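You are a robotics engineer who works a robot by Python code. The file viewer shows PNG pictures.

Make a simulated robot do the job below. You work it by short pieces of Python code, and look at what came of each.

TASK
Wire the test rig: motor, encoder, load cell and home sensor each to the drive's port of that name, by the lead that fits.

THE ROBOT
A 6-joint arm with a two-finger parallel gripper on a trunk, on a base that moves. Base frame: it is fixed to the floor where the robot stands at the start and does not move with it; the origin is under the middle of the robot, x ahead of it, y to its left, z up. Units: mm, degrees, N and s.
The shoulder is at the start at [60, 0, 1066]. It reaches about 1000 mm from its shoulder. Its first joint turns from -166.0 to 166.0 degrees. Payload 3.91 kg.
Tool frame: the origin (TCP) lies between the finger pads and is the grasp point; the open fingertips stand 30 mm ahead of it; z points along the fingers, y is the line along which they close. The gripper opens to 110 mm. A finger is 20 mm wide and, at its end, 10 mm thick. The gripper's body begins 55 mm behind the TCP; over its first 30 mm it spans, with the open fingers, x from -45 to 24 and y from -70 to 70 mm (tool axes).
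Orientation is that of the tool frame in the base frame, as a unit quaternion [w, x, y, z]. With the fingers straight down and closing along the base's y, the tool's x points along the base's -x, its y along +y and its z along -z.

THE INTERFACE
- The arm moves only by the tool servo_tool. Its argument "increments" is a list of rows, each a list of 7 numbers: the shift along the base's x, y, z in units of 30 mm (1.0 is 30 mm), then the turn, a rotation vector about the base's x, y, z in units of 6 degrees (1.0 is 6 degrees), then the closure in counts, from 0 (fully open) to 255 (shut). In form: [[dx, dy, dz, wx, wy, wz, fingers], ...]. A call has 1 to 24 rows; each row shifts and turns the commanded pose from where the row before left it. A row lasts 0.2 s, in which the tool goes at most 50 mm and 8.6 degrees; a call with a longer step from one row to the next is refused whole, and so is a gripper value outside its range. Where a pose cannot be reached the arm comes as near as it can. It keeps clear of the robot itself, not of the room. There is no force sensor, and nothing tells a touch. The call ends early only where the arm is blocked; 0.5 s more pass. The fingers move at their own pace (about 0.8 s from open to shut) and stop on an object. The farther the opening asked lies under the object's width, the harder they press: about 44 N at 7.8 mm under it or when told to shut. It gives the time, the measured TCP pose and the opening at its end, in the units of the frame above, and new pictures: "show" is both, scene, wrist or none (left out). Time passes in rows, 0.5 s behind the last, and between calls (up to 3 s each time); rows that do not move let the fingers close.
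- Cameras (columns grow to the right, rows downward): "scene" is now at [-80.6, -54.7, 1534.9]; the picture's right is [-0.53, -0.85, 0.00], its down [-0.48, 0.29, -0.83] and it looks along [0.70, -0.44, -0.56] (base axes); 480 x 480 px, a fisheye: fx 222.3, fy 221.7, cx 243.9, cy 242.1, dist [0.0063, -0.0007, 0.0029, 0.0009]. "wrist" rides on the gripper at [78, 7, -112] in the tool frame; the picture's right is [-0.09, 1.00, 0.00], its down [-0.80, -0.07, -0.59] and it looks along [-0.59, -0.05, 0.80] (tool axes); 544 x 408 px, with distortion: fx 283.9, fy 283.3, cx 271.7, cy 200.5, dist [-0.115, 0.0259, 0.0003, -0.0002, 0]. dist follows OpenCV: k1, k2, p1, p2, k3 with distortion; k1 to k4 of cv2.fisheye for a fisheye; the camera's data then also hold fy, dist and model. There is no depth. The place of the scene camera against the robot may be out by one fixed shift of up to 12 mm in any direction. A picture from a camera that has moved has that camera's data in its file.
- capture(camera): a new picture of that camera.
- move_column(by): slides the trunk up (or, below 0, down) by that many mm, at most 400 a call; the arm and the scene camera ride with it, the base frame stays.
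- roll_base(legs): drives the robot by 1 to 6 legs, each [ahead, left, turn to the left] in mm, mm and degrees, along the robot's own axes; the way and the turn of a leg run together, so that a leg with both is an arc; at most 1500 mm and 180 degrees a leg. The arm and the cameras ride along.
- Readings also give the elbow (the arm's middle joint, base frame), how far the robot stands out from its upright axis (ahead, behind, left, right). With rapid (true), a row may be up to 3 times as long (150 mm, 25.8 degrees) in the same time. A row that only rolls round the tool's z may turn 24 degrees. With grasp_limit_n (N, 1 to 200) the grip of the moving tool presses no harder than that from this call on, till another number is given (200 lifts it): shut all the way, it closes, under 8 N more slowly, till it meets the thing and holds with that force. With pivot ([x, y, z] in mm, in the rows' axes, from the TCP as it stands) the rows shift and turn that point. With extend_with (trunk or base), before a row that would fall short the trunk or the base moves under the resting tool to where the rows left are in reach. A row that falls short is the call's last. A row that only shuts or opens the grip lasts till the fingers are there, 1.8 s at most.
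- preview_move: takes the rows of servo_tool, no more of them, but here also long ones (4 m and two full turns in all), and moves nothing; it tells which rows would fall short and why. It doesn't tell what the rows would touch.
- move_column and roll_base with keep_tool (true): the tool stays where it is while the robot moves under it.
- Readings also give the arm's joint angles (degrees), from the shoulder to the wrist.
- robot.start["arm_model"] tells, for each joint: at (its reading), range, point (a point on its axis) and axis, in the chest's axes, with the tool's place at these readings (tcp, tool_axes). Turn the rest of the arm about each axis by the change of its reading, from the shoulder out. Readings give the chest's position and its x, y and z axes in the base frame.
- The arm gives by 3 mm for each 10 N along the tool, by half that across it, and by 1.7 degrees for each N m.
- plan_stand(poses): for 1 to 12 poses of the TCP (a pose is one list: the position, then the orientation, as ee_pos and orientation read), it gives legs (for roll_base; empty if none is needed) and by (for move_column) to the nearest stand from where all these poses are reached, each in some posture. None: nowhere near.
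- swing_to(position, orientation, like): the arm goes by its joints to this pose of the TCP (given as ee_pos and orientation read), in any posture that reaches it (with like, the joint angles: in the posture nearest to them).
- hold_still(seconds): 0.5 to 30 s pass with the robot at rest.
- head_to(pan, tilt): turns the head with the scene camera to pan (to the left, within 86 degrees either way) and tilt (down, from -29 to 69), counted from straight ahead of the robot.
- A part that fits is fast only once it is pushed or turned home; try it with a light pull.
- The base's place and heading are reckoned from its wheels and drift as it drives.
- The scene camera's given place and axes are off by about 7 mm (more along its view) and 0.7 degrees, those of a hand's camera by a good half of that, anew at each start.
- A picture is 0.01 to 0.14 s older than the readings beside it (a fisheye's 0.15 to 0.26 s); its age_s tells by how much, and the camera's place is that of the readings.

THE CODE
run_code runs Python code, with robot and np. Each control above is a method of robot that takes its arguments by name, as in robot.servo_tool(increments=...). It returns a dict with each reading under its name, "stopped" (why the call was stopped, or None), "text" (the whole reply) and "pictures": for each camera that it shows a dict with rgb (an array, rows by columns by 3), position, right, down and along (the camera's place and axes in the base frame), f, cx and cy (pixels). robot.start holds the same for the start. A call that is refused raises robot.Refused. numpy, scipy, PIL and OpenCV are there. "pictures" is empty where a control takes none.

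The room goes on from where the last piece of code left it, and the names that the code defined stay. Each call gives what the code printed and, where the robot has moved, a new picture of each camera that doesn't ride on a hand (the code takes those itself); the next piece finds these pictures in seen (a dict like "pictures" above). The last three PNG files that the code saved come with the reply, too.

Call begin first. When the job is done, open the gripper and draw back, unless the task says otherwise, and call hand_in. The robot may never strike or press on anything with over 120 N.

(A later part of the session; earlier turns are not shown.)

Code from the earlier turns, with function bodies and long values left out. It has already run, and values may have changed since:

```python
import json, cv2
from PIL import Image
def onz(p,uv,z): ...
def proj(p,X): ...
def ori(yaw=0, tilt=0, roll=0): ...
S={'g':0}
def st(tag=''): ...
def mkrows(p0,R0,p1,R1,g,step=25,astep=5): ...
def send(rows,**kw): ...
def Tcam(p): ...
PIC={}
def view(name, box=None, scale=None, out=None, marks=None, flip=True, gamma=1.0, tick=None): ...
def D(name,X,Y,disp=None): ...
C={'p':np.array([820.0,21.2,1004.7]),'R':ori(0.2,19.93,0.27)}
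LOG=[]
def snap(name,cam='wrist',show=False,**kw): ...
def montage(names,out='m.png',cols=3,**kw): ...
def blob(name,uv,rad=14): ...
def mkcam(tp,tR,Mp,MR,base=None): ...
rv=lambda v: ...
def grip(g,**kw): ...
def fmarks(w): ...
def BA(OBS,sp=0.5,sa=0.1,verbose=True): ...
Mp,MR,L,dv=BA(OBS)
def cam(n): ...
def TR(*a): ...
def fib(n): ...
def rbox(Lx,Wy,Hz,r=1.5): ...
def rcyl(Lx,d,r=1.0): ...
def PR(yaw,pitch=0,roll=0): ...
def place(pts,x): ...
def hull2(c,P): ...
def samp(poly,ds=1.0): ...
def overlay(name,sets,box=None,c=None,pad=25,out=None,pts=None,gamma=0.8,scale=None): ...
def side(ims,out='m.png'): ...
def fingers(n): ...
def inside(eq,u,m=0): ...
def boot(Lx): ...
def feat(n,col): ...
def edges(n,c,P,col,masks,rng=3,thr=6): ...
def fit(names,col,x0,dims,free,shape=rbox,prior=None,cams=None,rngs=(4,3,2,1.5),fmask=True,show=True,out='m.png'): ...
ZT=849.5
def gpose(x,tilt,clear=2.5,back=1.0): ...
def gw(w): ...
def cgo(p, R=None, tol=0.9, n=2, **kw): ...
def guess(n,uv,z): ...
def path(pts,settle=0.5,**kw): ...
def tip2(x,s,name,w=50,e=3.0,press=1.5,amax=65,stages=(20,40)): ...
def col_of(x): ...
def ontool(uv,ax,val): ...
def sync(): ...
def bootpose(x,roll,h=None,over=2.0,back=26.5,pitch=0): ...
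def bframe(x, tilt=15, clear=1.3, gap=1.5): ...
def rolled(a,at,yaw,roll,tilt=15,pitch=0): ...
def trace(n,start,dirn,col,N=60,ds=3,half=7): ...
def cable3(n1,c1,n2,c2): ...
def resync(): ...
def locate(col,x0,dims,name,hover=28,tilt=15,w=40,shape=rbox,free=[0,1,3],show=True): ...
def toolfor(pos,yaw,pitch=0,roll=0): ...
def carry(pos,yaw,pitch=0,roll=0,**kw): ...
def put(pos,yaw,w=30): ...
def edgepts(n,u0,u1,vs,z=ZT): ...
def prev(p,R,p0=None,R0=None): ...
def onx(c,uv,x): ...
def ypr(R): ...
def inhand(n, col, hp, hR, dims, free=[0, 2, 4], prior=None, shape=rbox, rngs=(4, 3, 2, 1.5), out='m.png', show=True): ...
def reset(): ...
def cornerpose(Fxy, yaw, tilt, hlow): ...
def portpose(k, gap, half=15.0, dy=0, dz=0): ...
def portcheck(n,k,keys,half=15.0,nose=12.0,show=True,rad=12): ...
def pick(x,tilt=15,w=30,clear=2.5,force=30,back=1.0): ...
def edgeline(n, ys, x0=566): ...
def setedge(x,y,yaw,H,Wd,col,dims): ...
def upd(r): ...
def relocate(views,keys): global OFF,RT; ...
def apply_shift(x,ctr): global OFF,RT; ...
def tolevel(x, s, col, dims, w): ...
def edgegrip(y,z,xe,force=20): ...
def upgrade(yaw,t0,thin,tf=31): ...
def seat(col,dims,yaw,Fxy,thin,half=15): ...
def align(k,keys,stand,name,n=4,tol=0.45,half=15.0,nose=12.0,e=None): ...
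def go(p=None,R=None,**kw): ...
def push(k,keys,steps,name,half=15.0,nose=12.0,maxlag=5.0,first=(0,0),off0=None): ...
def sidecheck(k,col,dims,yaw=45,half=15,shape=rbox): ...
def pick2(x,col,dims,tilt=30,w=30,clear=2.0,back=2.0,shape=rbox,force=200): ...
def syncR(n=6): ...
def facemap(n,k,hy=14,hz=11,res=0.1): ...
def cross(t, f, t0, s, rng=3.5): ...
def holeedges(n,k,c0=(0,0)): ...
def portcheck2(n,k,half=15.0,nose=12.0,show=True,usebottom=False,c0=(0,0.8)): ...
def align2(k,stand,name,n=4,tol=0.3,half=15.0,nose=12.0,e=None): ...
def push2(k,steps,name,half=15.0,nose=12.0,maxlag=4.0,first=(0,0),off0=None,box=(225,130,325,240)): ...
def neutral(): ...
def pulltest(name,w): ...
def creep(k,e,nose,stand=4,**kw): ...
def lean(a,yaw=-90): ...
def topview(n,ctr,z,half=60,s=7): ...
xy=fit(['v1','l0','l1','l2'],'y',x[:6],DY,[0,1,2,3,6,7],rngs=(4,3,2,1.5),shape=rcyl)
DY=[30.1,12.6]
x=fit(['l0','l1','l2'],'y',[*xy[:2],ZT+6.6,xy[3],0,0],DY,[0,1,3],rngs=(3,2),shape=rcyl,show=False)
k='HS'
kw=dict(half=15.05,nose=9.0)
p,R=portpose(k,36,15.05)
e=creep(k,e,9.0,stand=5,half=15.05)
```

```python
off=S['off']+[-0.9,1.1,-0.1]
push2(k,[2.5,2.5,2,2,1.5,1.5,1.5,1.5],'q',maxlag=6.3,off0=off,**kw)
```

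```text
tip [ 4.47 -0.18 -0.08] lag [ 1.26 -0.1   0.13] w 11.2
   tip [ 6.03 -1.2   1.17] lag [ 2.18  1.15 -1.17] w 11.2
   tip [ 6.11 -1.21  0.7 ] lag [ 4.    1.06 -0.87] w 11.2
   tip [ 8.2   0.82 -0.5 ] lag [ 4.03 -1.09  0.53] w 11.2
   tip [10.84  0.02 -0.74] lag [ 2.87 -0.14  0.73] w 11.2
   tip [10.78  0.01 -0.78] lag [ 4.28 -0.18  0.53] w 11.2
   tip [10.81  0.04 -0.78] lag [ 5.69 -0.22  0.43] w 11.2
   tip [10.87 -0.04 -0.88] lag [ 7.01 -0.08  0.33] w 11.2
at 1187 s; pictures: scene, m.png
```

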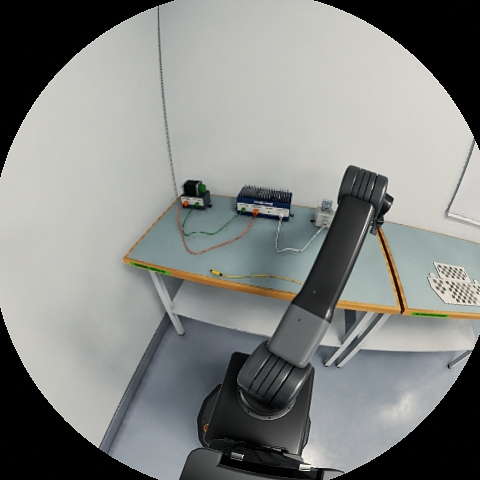

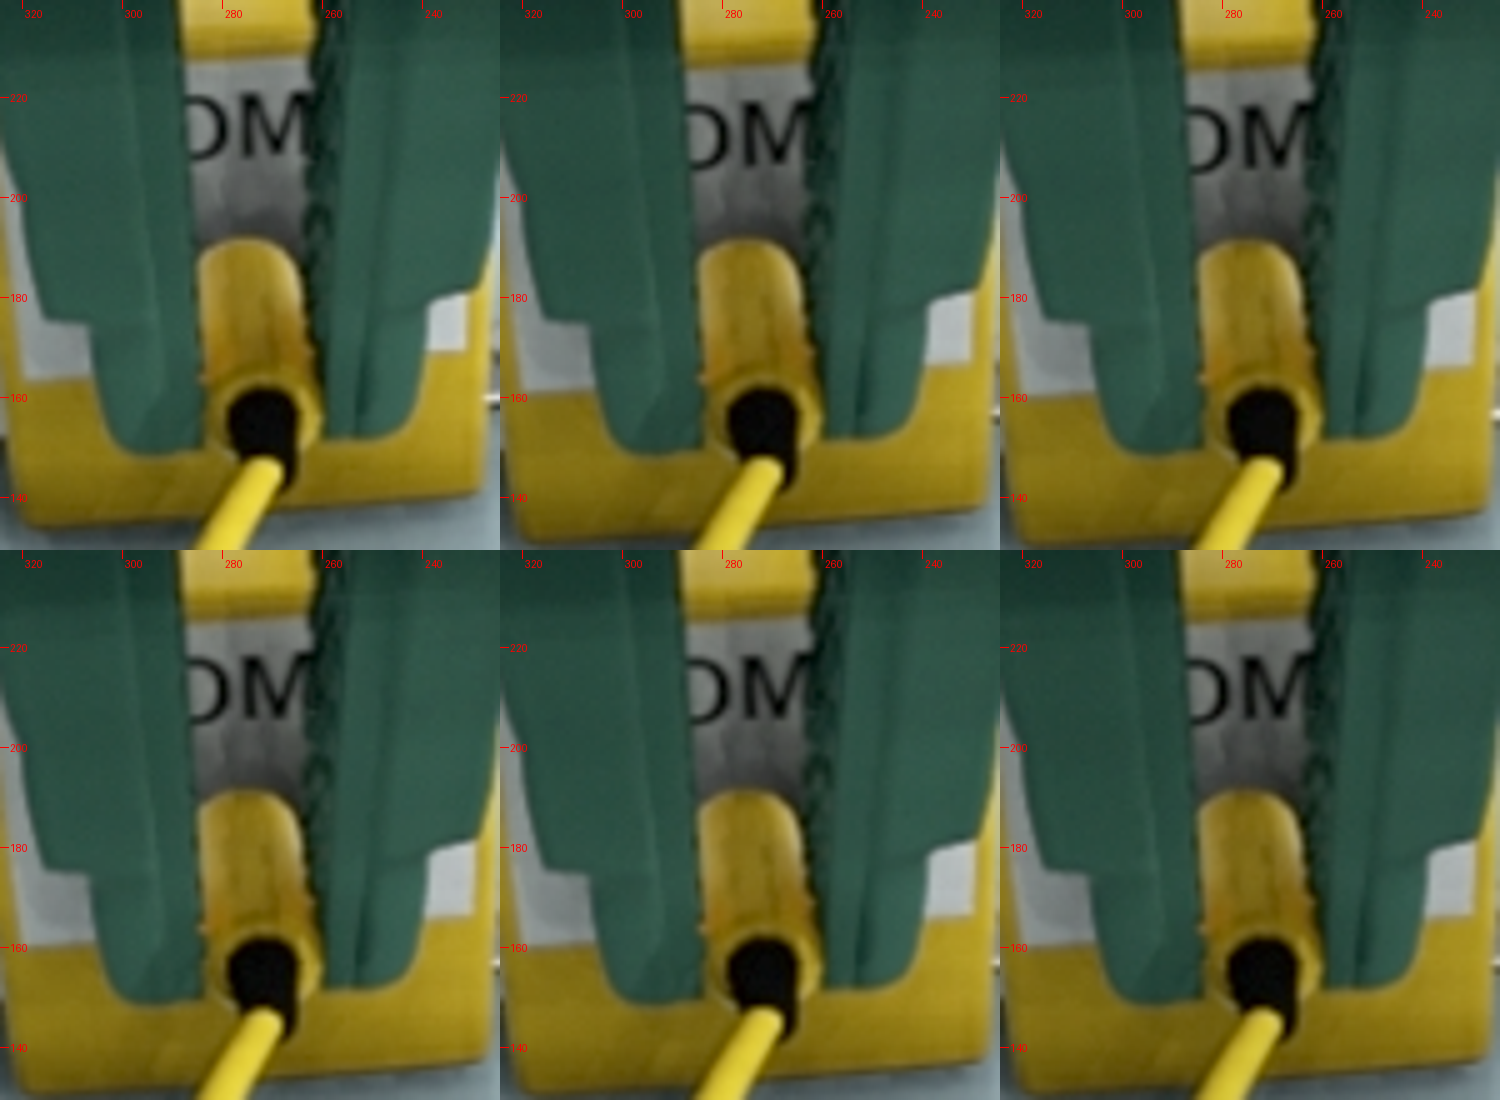

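```python
neutral(); pulltest('r',28)
go(C['p']+[-40,0,50],quiet=True,settle=0); go([660,-130,1160],ori(0,0),g=0); snap('v1',show=True,scale=2)
```

```text
lag [ 0.4  -0.19  0.66] at [ 950.29 -448.9   913.9 ]
grip 255 w 12.1
pull lag [-1.81  0.46 -0.34] at [ 947.5  -449.55  914.9 ]
grip 190 w 28.1
cmd [ 660. -130. 1160.] [ 0.  0. -1.  0.  1.  0.] err [-0.79 -2.53 -0.6 ] [-0.2  -0.16  0.15] w 109.7 j [-10.4  11.5  75.7  -0.2  92.8   9.8]
at 1201 s; pictures: scene, m.png, v1.png
```

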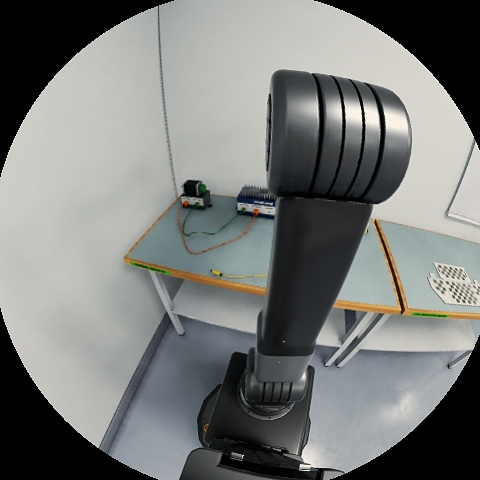

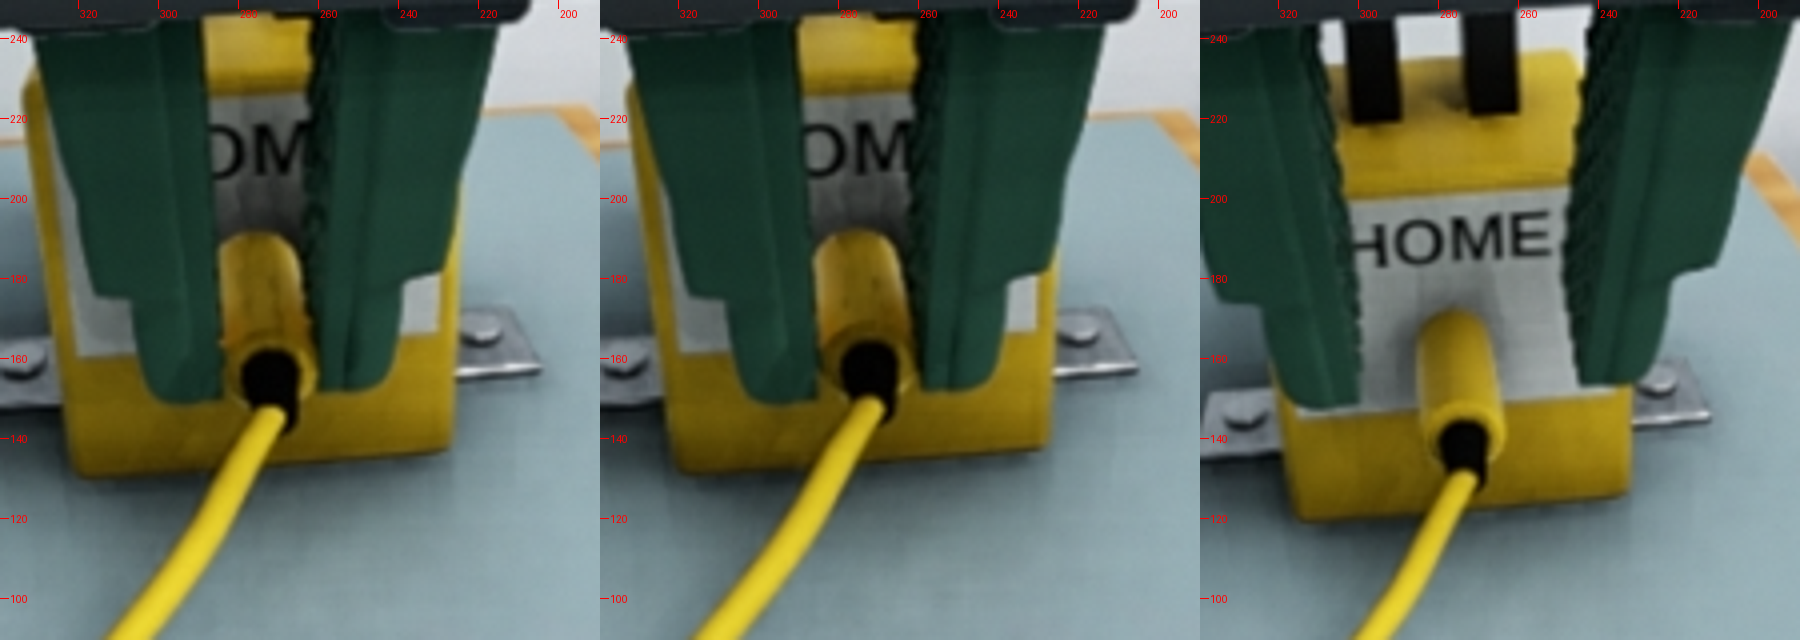

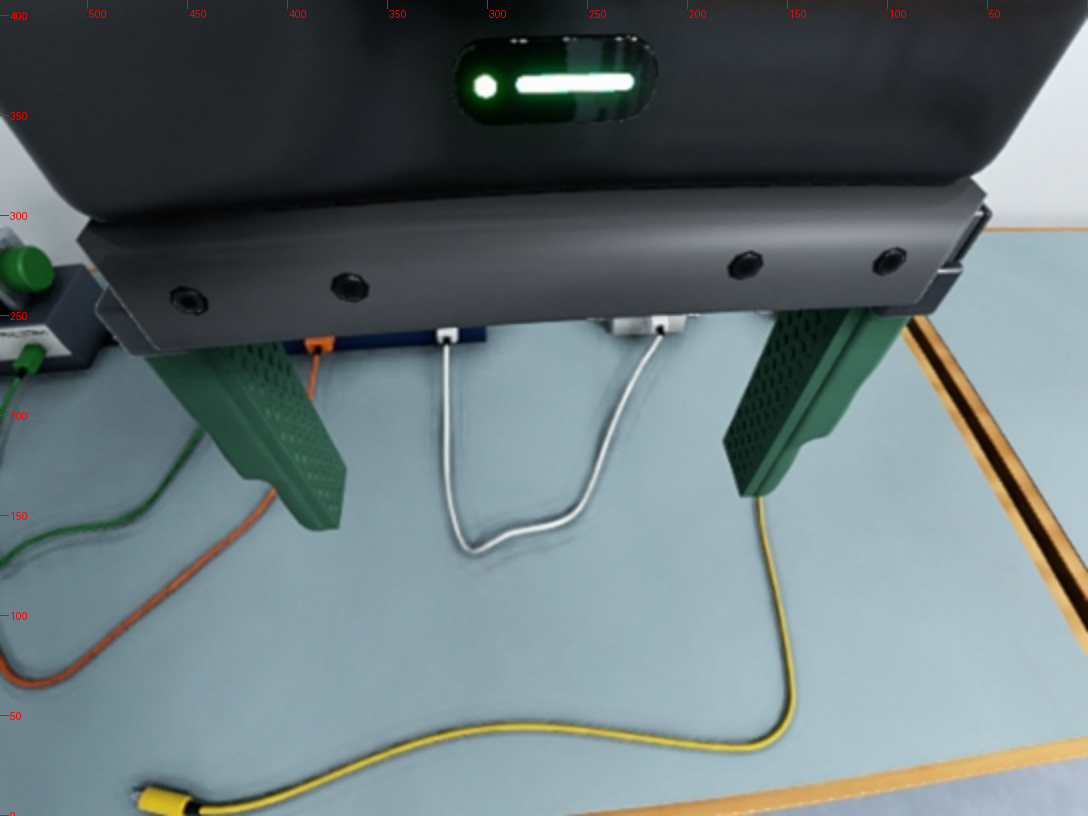

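```python
c=cam('v1'); B=onz(c,D('v1',163,802),ZT+8); print(B)
x=locate('y',[*B[:2],ZT+6.6,78,0,0],DY,'l1',hover=28,tilt=15,w=40,shape=rcyl,show=False)
p,R=gpose(x,-20); go(p+[0,0,30],R,quiet=True); snap('l0')
p,R=gpose(x,30); go(p+[0,0,24],R,quiet=True); snap('l2')
xy=fit(['l0','l1','l2'],'y',x[:6],DY,[0,1,2,3],rngs=(4,3,2,1.5),shape=rcyl)
x=fit(['l0','l1','l2'],'y',[*xy[:2],ZT+6.6,xy[3],0,0],DY,[0,1,3],rngs=(3,2),shape=rcyl,show=False)
```

```text
[596.17 114.79 857.5 ]
fit [594.95 114.06 856.1   78.5    0.     0.    30.1   12.6 ] n [104] med 0.05174484782315858
fit [593.88 112.67 856.14  78.45   0.     0.    30.1   12.6 ] n [110, 84, 95] med 0.6756927961718304
fit [593.91 112.74 856.1   78.57   0.     0.    30.1   12.6 ] n [110, 100, 95] med 0.7772145524291574
at 1213 s; pictures: scene, m.png
```

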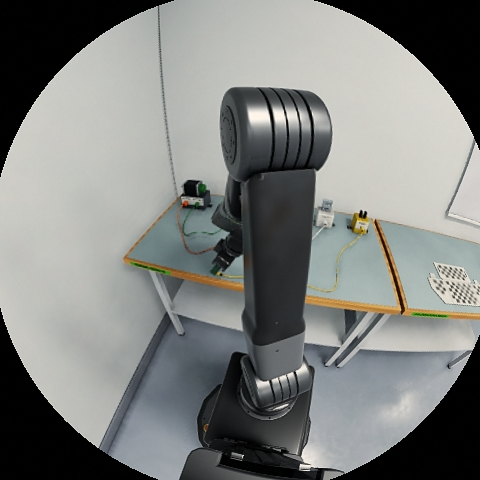

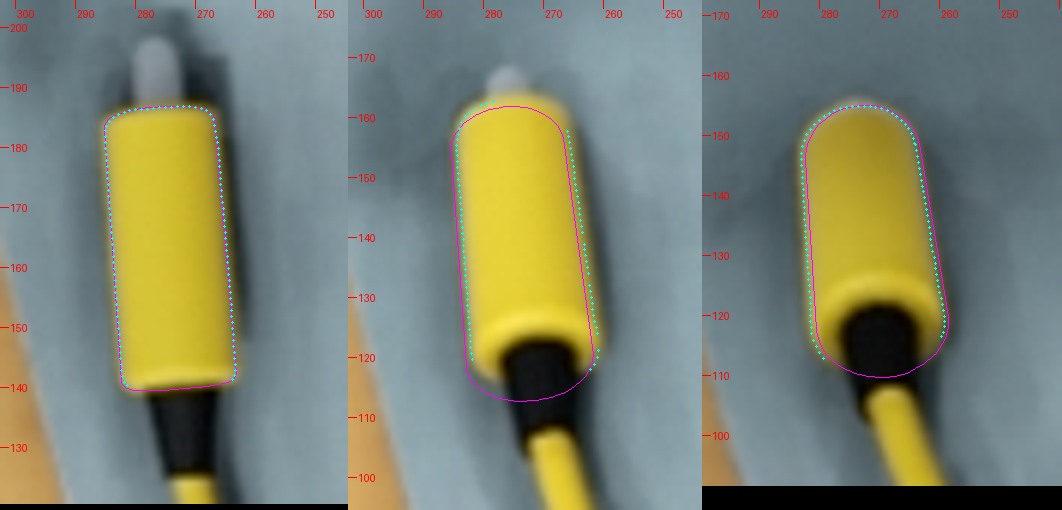

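```python
x[:2]=[594.2,113.0]
pick2(x,'y',DY,clear=1.0,w=28,shape=rcyl)
go(C['p']+[0,0,40],step=10,quiet=True); snap('j6')
k='DH'
carry([680,160,ZT+50],55,quiet=True,settle=0); carry([770,120,ZT+70],25,quiet=True,settle=0); carry([850,20,ZT+70],5,quiet=True,settle=0)
carry([905,L[k][1],L[k][2]+3],0,quiet=True); carry([915,L[k][1],L[k][2]],0,quiet=True); syncR(2)
p,R=portpose(k,36,15.05); go(p+S['off'],R); cgo(p,R,quiet=True); snap('p1')
e=portcheck2('p1',k,c0=(0,0),**kw); view('p1',scale=2,out='z.png')
```

```text
at [590.67  96.58 881.  ] miss [-0.23 -0.1  -0.48]
grip 255 w 12.1
grip 255 w 11.8
fit [594.03 112.71 856.1   78.1    0.     0.    30.1   12.6 ] n [92] med 0.31002777085126354
hand by pick [-2.61  0.   29.75] by picture [-2.09 -0.04 29.99] TCP z 881.0999999999997
orientation bias [-0.2   0.03  0.17]
cmd [915.82  -7.19 914.87] [ 0.5   0.   -0.87  0.    1.    0.  ] err [ 0.75 -1.5   0.23] [-0.2   0.03  0.17] w 11.8 j [-19.8  45.7  74.7 -18.3  32.3  32.2]
  at [913.59  -9.88 914.2 ] miss [-1.24 -0.27  0.09]
p1 edges [ 2.65 -4.05  3.45 -2.75] | tip - port [-28.26   0.47  -0.28] yaw,pitch,roll [ 0.17 -0.03 -0.2 ]
at 1234 s; pictures: scene, m1.png, p1.png, z.png
```

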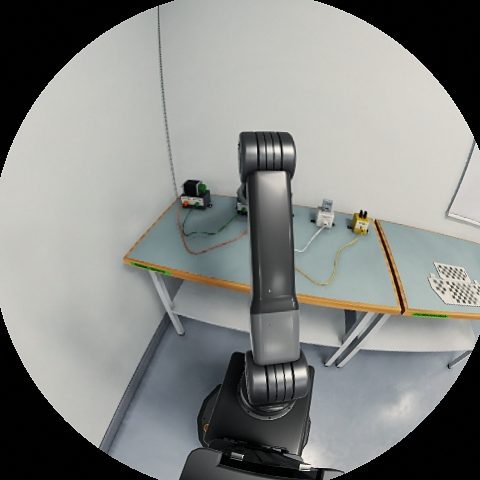

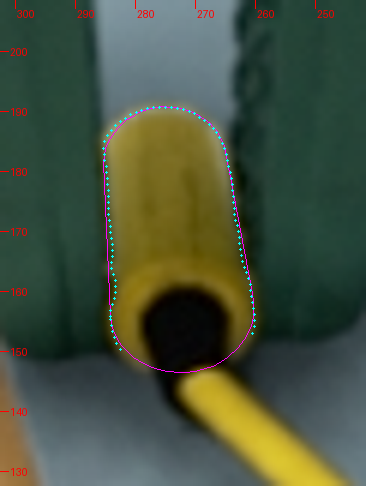

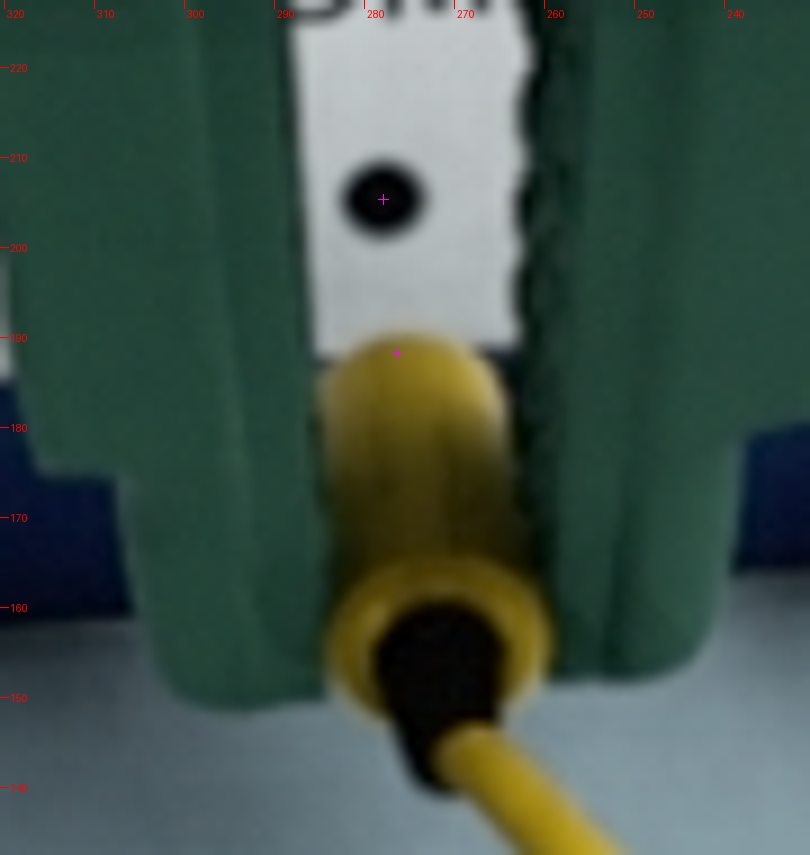

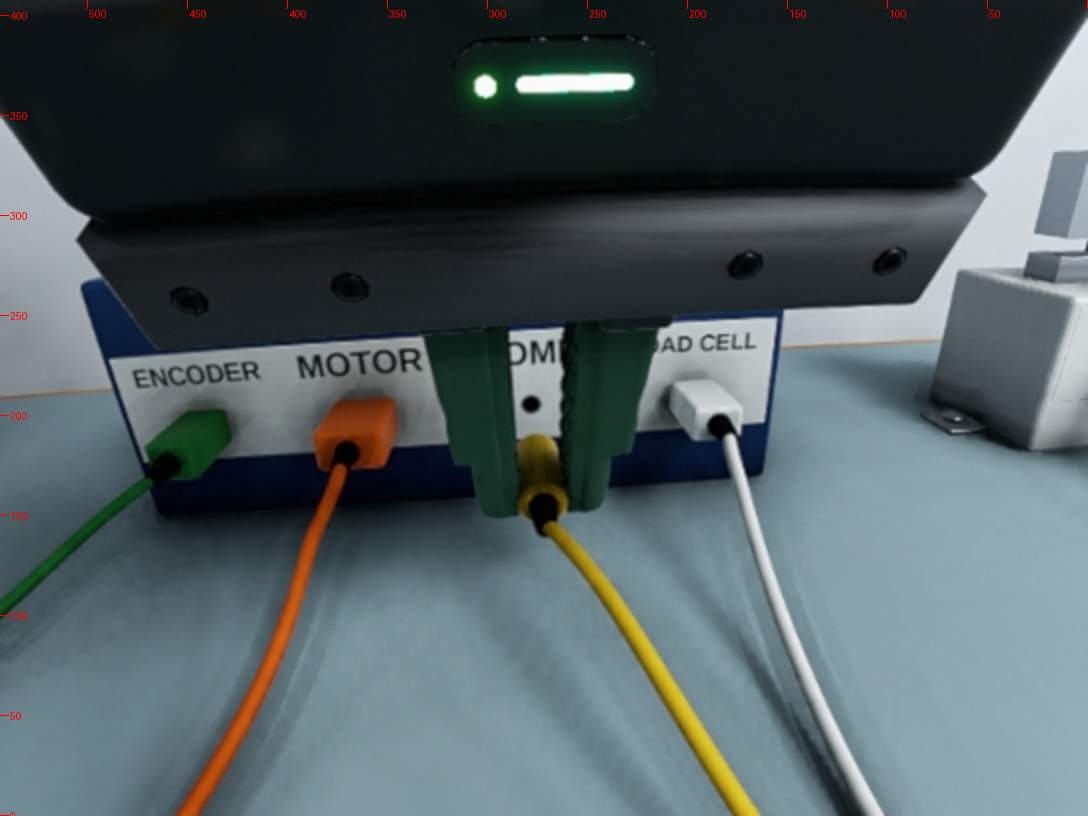

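```python
e=align2(k,12,'p2',e=e,**kw)
e=creep(k,e,9.0,stand=5,half=15.05)
push2(k,[2.5,2.5,2.5],'q',maxlag=3,first=np.clip(-0.6*e[1:],-0.6,0.6),**kw)
```

```text
p2 edges [ 3.05 -3.65  3.85 -2.45] | tip - port [-10.59  -0.31  -0.93] yaw,pitch,roll [ 0.17 -0.03 -0.2 ]
p2 edges [ 3.55 -3.35  3.05 -3.05] | tip - port [-12.41   0.09   0.77] yaw,pitch,roll [ 0.17 -0.03 -0.2 ]
p2 edges [ 3.35 -3.35  3.85 -2.35] | tip - port [-10.72  -0.34  -0.78] yaw,pitch,roll [ 0.17 -0.03 -0.2 ]
p2 edges [ 3.85 -3.05  2.25 -3.75] | tip - port [-11.87   0.04   0.62] yaw,pitch,roll [ 0.17 -0.03 -0.2 ]
p3 edges [ 3.95 -2.25  2.95 -0.45] | tip - port [-3.94  0.14 -0.43] yaw,pitch,roll [ 0.17 -0.03 -0.2 ]
   tip [-2.29  1.    2.17] lag [ 0.84 -0.09 -2.34] w 11.8
   tip [ 0.74 -0.42  0.65] lag [ 0.24  1.09 -0.94] w 11.8
   tip [2.39 0.29 0.54] lag [ 1.03  0.5  -0.94] w 11.8
at 1244 s; pictures: scene, p2.png, m.png
```

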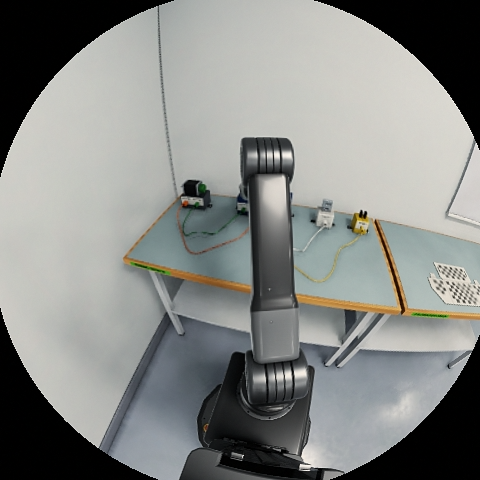

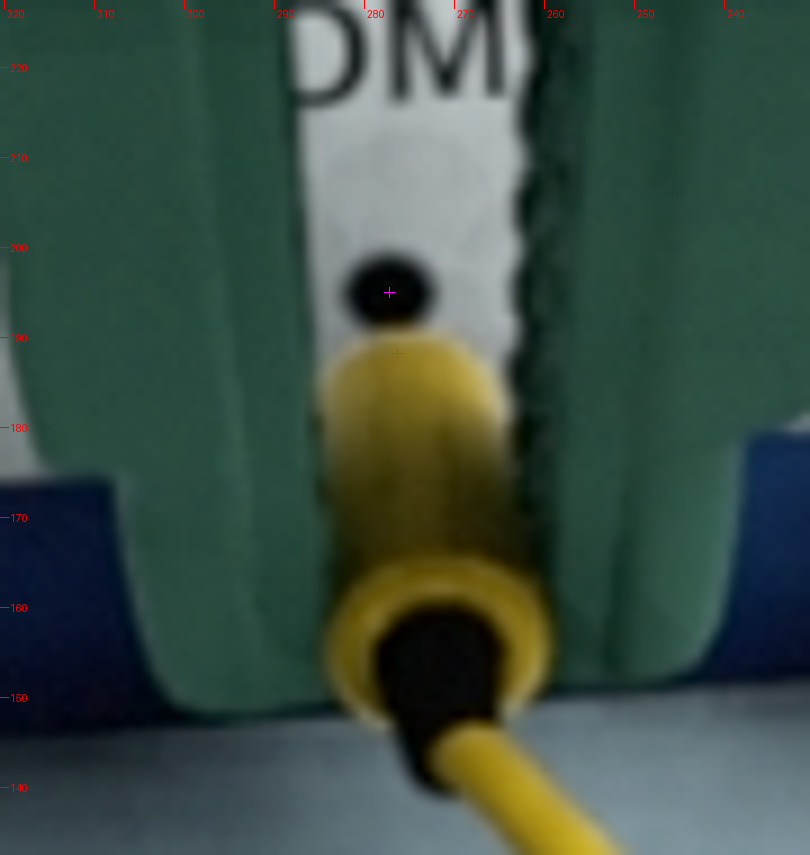

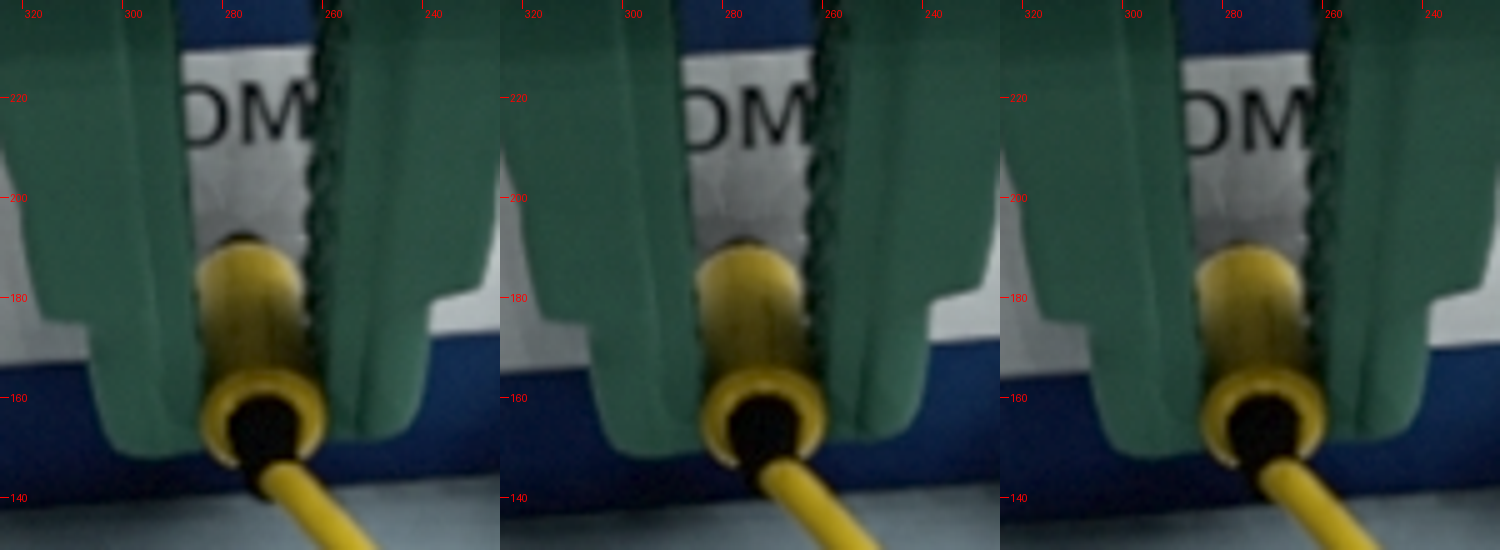

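```python
off=S['off']+[0.4,0.4,-0.9]
push2(k,[2.5,2.5,2,2,1.5,1.5,1.5,1.5],'q',maxlag=6.3,off0=off,**kw)
```

```text
tip [1.97 1.06 0.25] lag [ 3.55 -0.8   0.26] w 11.8
   tip [5.72 0.76 1.05] lag [ 2.17 -0.32 -0.74] w 11.8
   tip [6.01 0.59 0.4 ] lag [ 3.86 -0.35 -0.14] w 11.8
   tip [9.57 0.59 0.15] lag [ 2.33 -0.14  0.16] w 11.8
   tip [ 9.41  0.95 -0.13] lag [ 4.   -0.51  0.46] w 11.8
   tip [ 9.4   0.9  -0.19] lag [ 5.41 -0.55  0.36] w 11.8
   tip [ 9.54  1.01 -0.09] lag [ 6.77 -0.72  0.26] w 11.8
at 1251 s; pictures: scene, m.png
```

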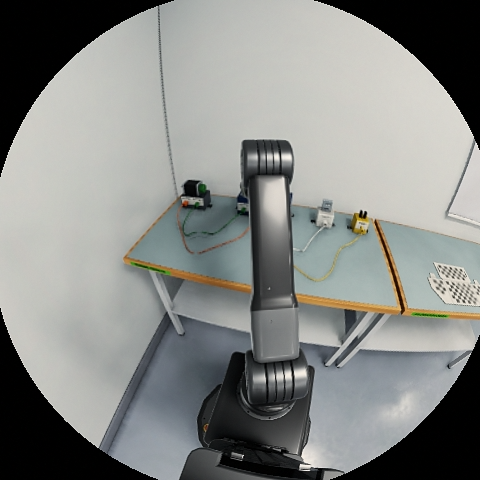

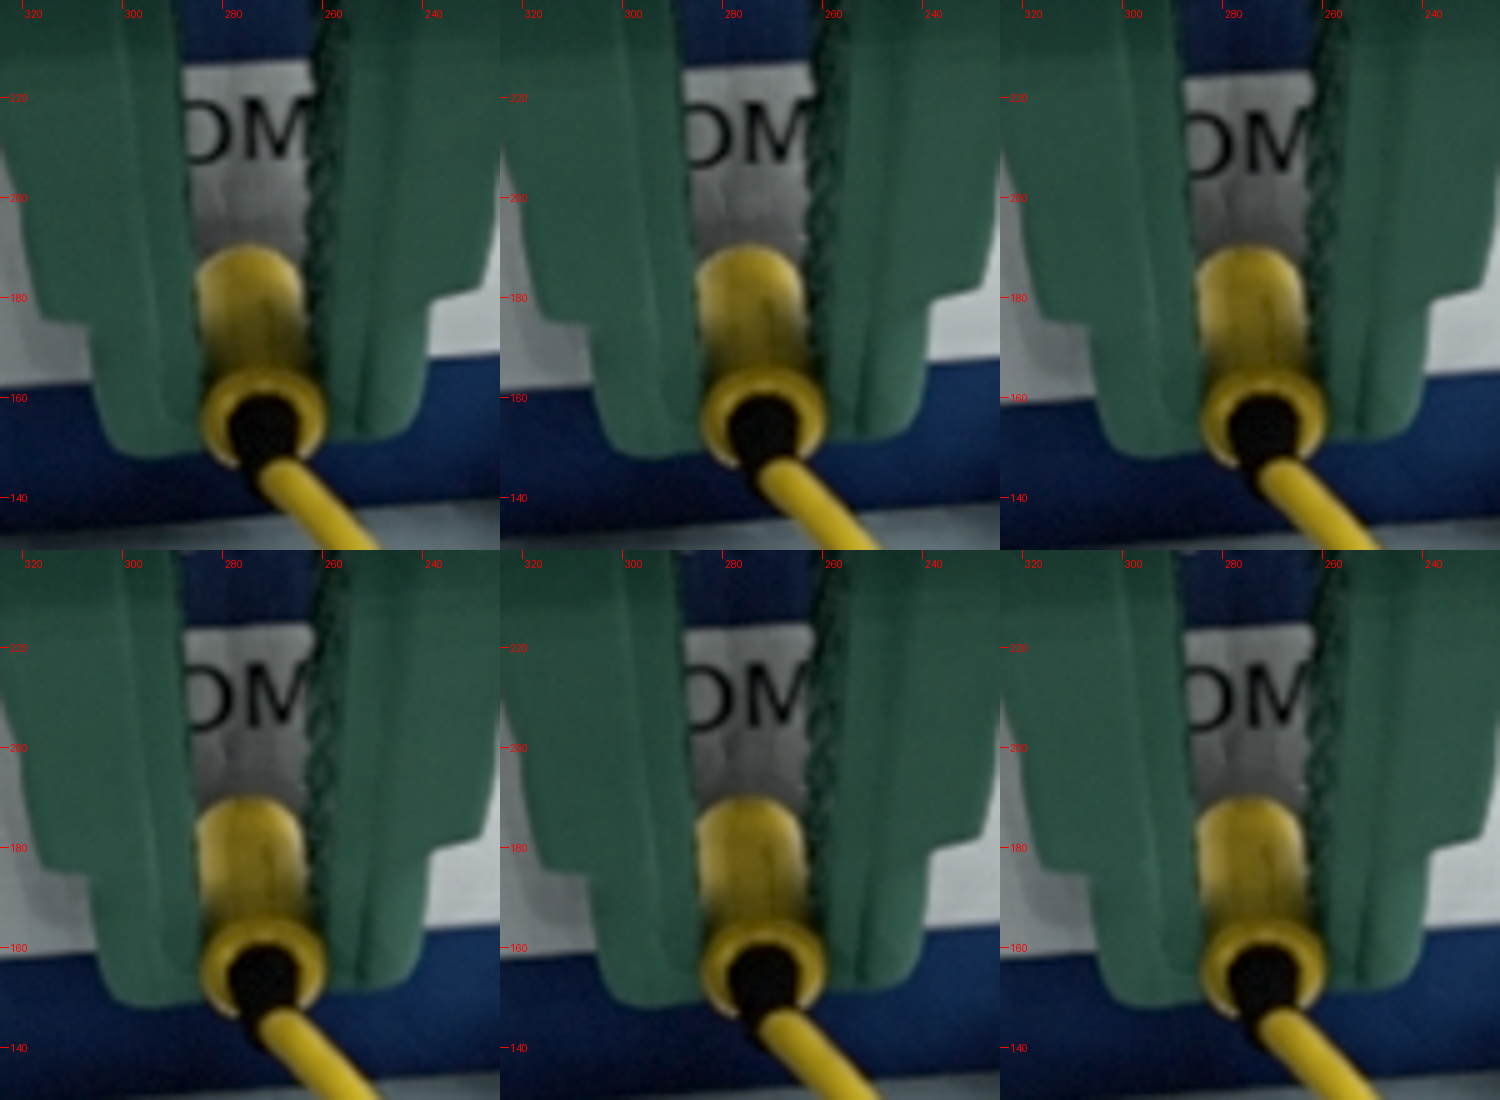

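```python
neutral(); pulltest('r',28)
go(C['p']+[-40,0,50],quiet=True,settle=0); go([870,20,990],ori(0,18),g=0); snap('f1',show=True,scale=2)
```

```text
lag [ 0.4  -0.35  0.63] at [951.32  -8.49 914.1 ]
grip 255 w 12.7
pull lag [-0.34 -0.22 -0.27] at [947.07  -8.63 915.  ]
grip 190 w 28.3
cmd [870.  20. 990.] [ 0.31  0.   -0.95  0.    1.    0.  ] err [-1.   -2.08 -0.3 ] [-0.21  0.03  0.04] w 109.8 j [-22.8  39.4  67.6  -8.3  56.6  25.8]
at 1262 s; pictures: scene, m.png, f1.png
```

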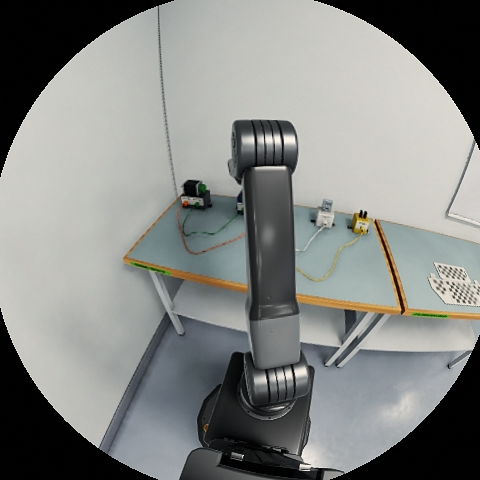

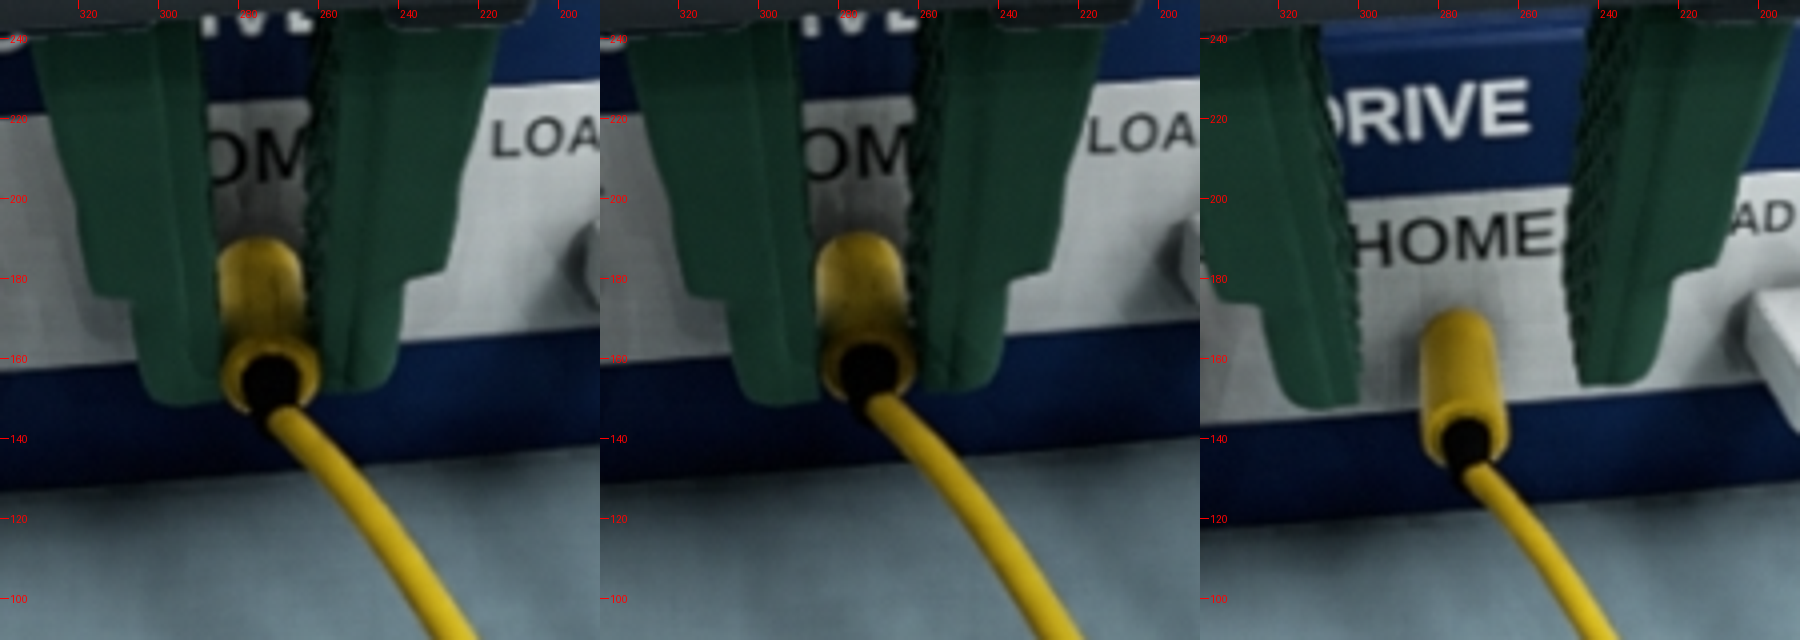

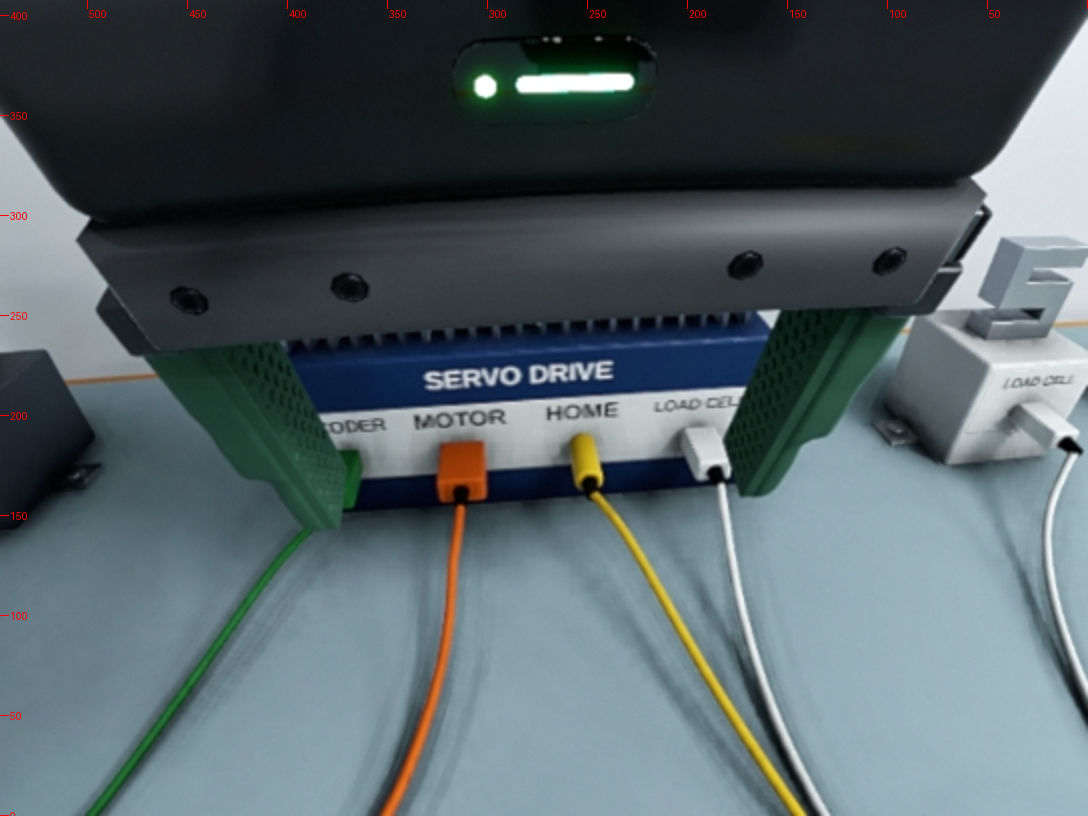

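```python
go([880,20,1070],ori(0,15),quiet=True,settle=0)
R=lean(14,-90); camt=np.array([78,7,-112.])
def over(ycam,name,R=R):
    p=np.array([972,ycam,0])-R@camt; p[2]=1050
    go(p,R); snap(name)
go([900,20,1070],R,quiet=True,settle=0)
over(150,'g1'); over(50,'g2')
def strip(n,yc,half=(45,100),s=8):
    c=cam(n); gx=np.arange(half[0],-half[0],-1/s); gy=np.arange(half[1],-half[1],-1/s)
    X,Y=np.meshgrid(gx+965,gy+yc,indexing='ij'); P=np.stack([X,Y,np.full_like(X,895)],-1).reshape(-1,3)
    uv=np.asarray(proj(c,P),np.float32).reshape(len(gx),len(gy),2)
    return Image.fromarray(cv2.remap(PIC[n]['rgb'],uv[...,0],uv[...,1],cv2.INTER_CUBIC))
strip('g1',60).save('z1.png'); strip('g2',-30).save('z2.png'); view('g1',scale=2)
```

```text
cmd [ 992.3   72.  1050. ] [ 0.24  0.   -0.97  0.97  0.    0.24] err [ 0.99 -0.65 -1.  ] [0.26 0.24 0.03] w 109.8 j [-22.4  61.6  15.8  -4.9  89.6 111.5]
cmd [ 992.3  -28.  1050. ] [ 0.24  0.   -0.97  0.97  0.    0.24] err [ 1.97 -3.2  -1.1 ] [ 0.31  0.08 -0.06] w 109.8 j [-14.5  56.   26.3  -3.   84.1 104.1]
at 1271 s; pictures: scene, z1.png, z2.png, g1.png
```

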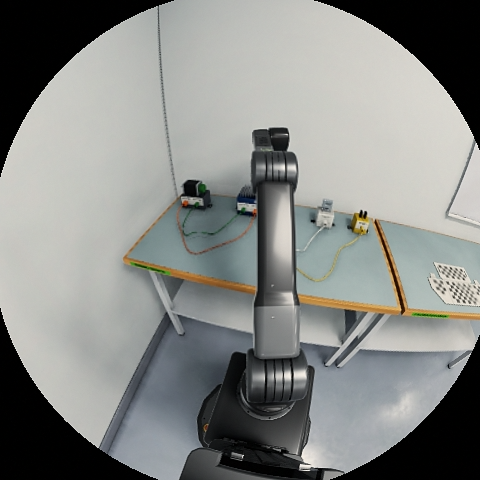

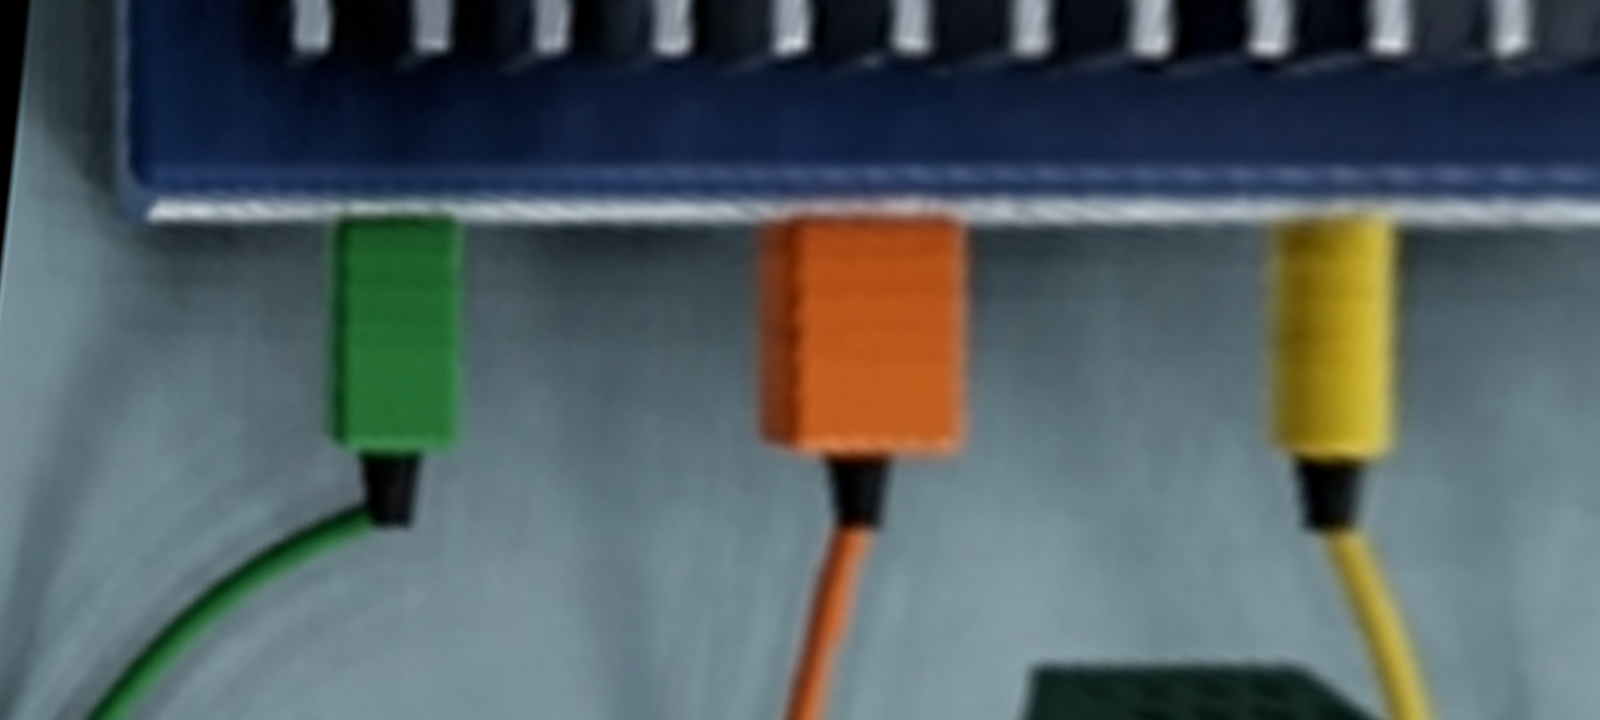

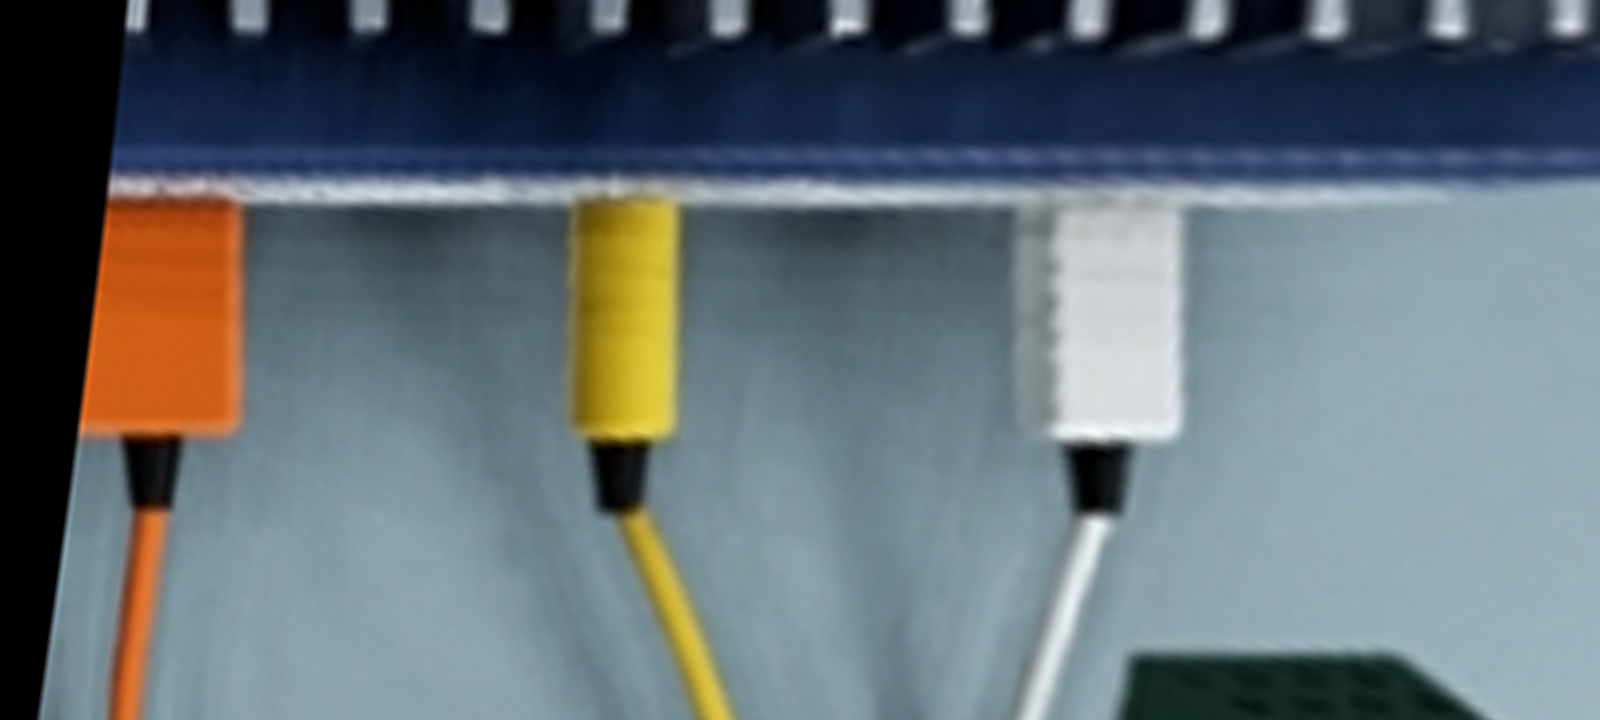

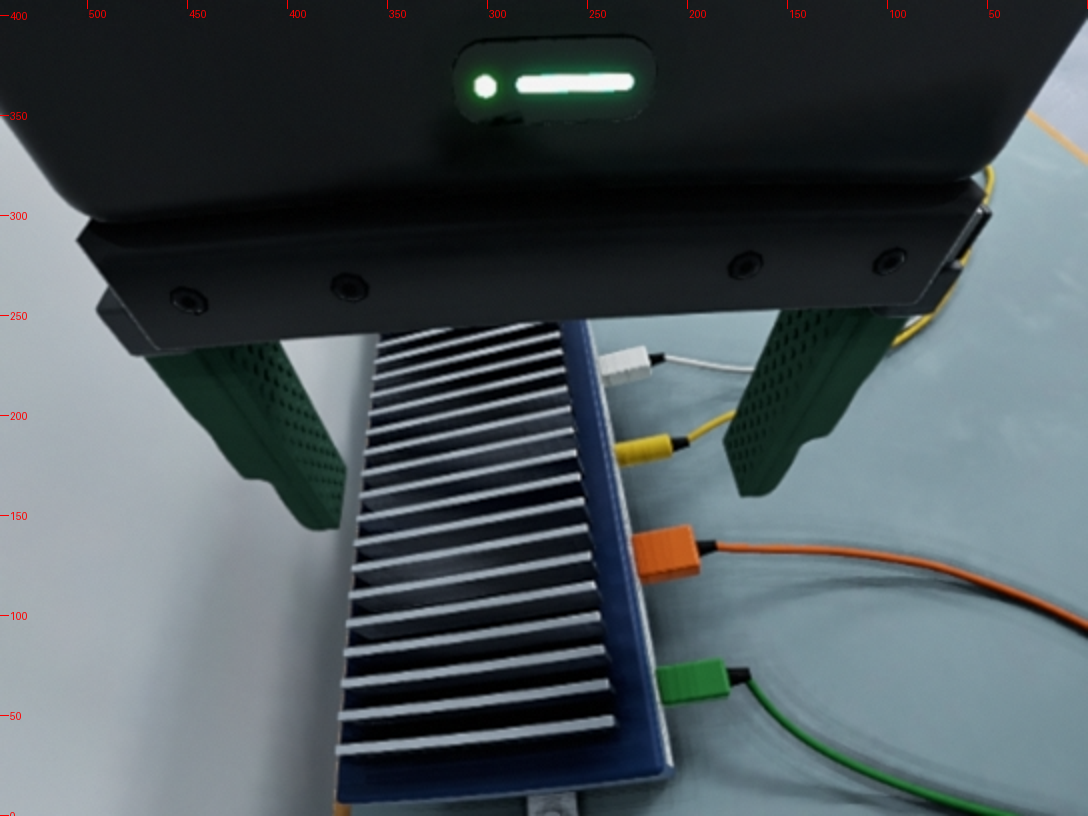

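```python
go(C['p']+[0,0,15],quiet=True,settle=0)
def over(ycam,name,R=R,z=1065):
    p=np.array([970,ycam,0])-R@camt; p[2]=z
    go(p,R); snap(name)
R=lean(18,-90)
over(-190,'g3',R); over(-345,'g4',R)
side([strip('g3',-269,half=(45,50)),strip('g4',-449,half=(45,50))],'z1.png')
```

```text
cmd [ 997.95 -268.   1065.  ] [ 0.31  0.   -0.95  0.95  0.    0.31] err [-2.06 -2.41  0.6 ] [-0.03  0.32  0.04] w 109.8 j [ 5.2 54.9 25.5  1.7 81.9 84.3]
!! None {'out of reach, approached as far as the arm can': 'row 7 (row 7: joint 3 at its end (1 is at the shoulder); short by 10.0 mm and 0.0 degrees)'}
cmd [ 997.95 -423.   1065.  ] [ 0.31  0.   -0.95  0.95  0.    0.31] err [-2.37  8.6   0.1 ] [0.09 0.09 0.12] w 109.8 j [16.7 65.7  3.9  5.5 93.1 74. ]
t: 1276.7
ee_pos: [721.6, -800.1, 1065.6]
orientation: [0.132, 0.835, 0.528, 0.086]
grip_width: 109.8
joint angles: [16.7, 65.7, 0.0, 3.7, 5.5, 93.2, 73.9]
elbow: [445.3, -483.9, 1189.9]
out of reach, approached as far as the arm can: row 7 (row 7: joint 3 at its end (1 is at the shoulder); short by 10.0 mm and 0.0 degrees)
joints allow a turn about the tool's z of: [90.0, -240.0]
trunk travel left (down, up): [-381.0, 159.0]
robot x, y, heading: [119.4, -206.6, -25.9]
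stands out: [876.0, 280.0, 280.0, 317.0]
chest position: [117.8, -207.8, 965.9]
chest axes: [[0.9002, -0.4354, -0.002], [0.4354, 0.9002, 0.0008], [0.0015, -0.0016, 1.0]]
head pan, tilt: [15.0, 40.0]
Traceback (most recent call last):
  File "code143", line 6, in <module>
    over(-190,'g3',R); over(-345,'g4',R)
                       ~~~~^^^^^^^^^^^^^
  File "code143", line 4, in over
    go(p,R); snap(name)
    ~~^^^^^
  File "code77", line 4, in go
    try: return _go(p,R,**kw)
                ~~~^^^^^^^^^^
  File "code13", line 22, in go
    print(r['text']); raise RuntimeError('move fell short')
                      ^^^^^^^^^^^^^^^^^^^^^^^^^^^^^^^^^^^^^
RuntimeError: move fell short
at 1277 s; pictures: scene
```

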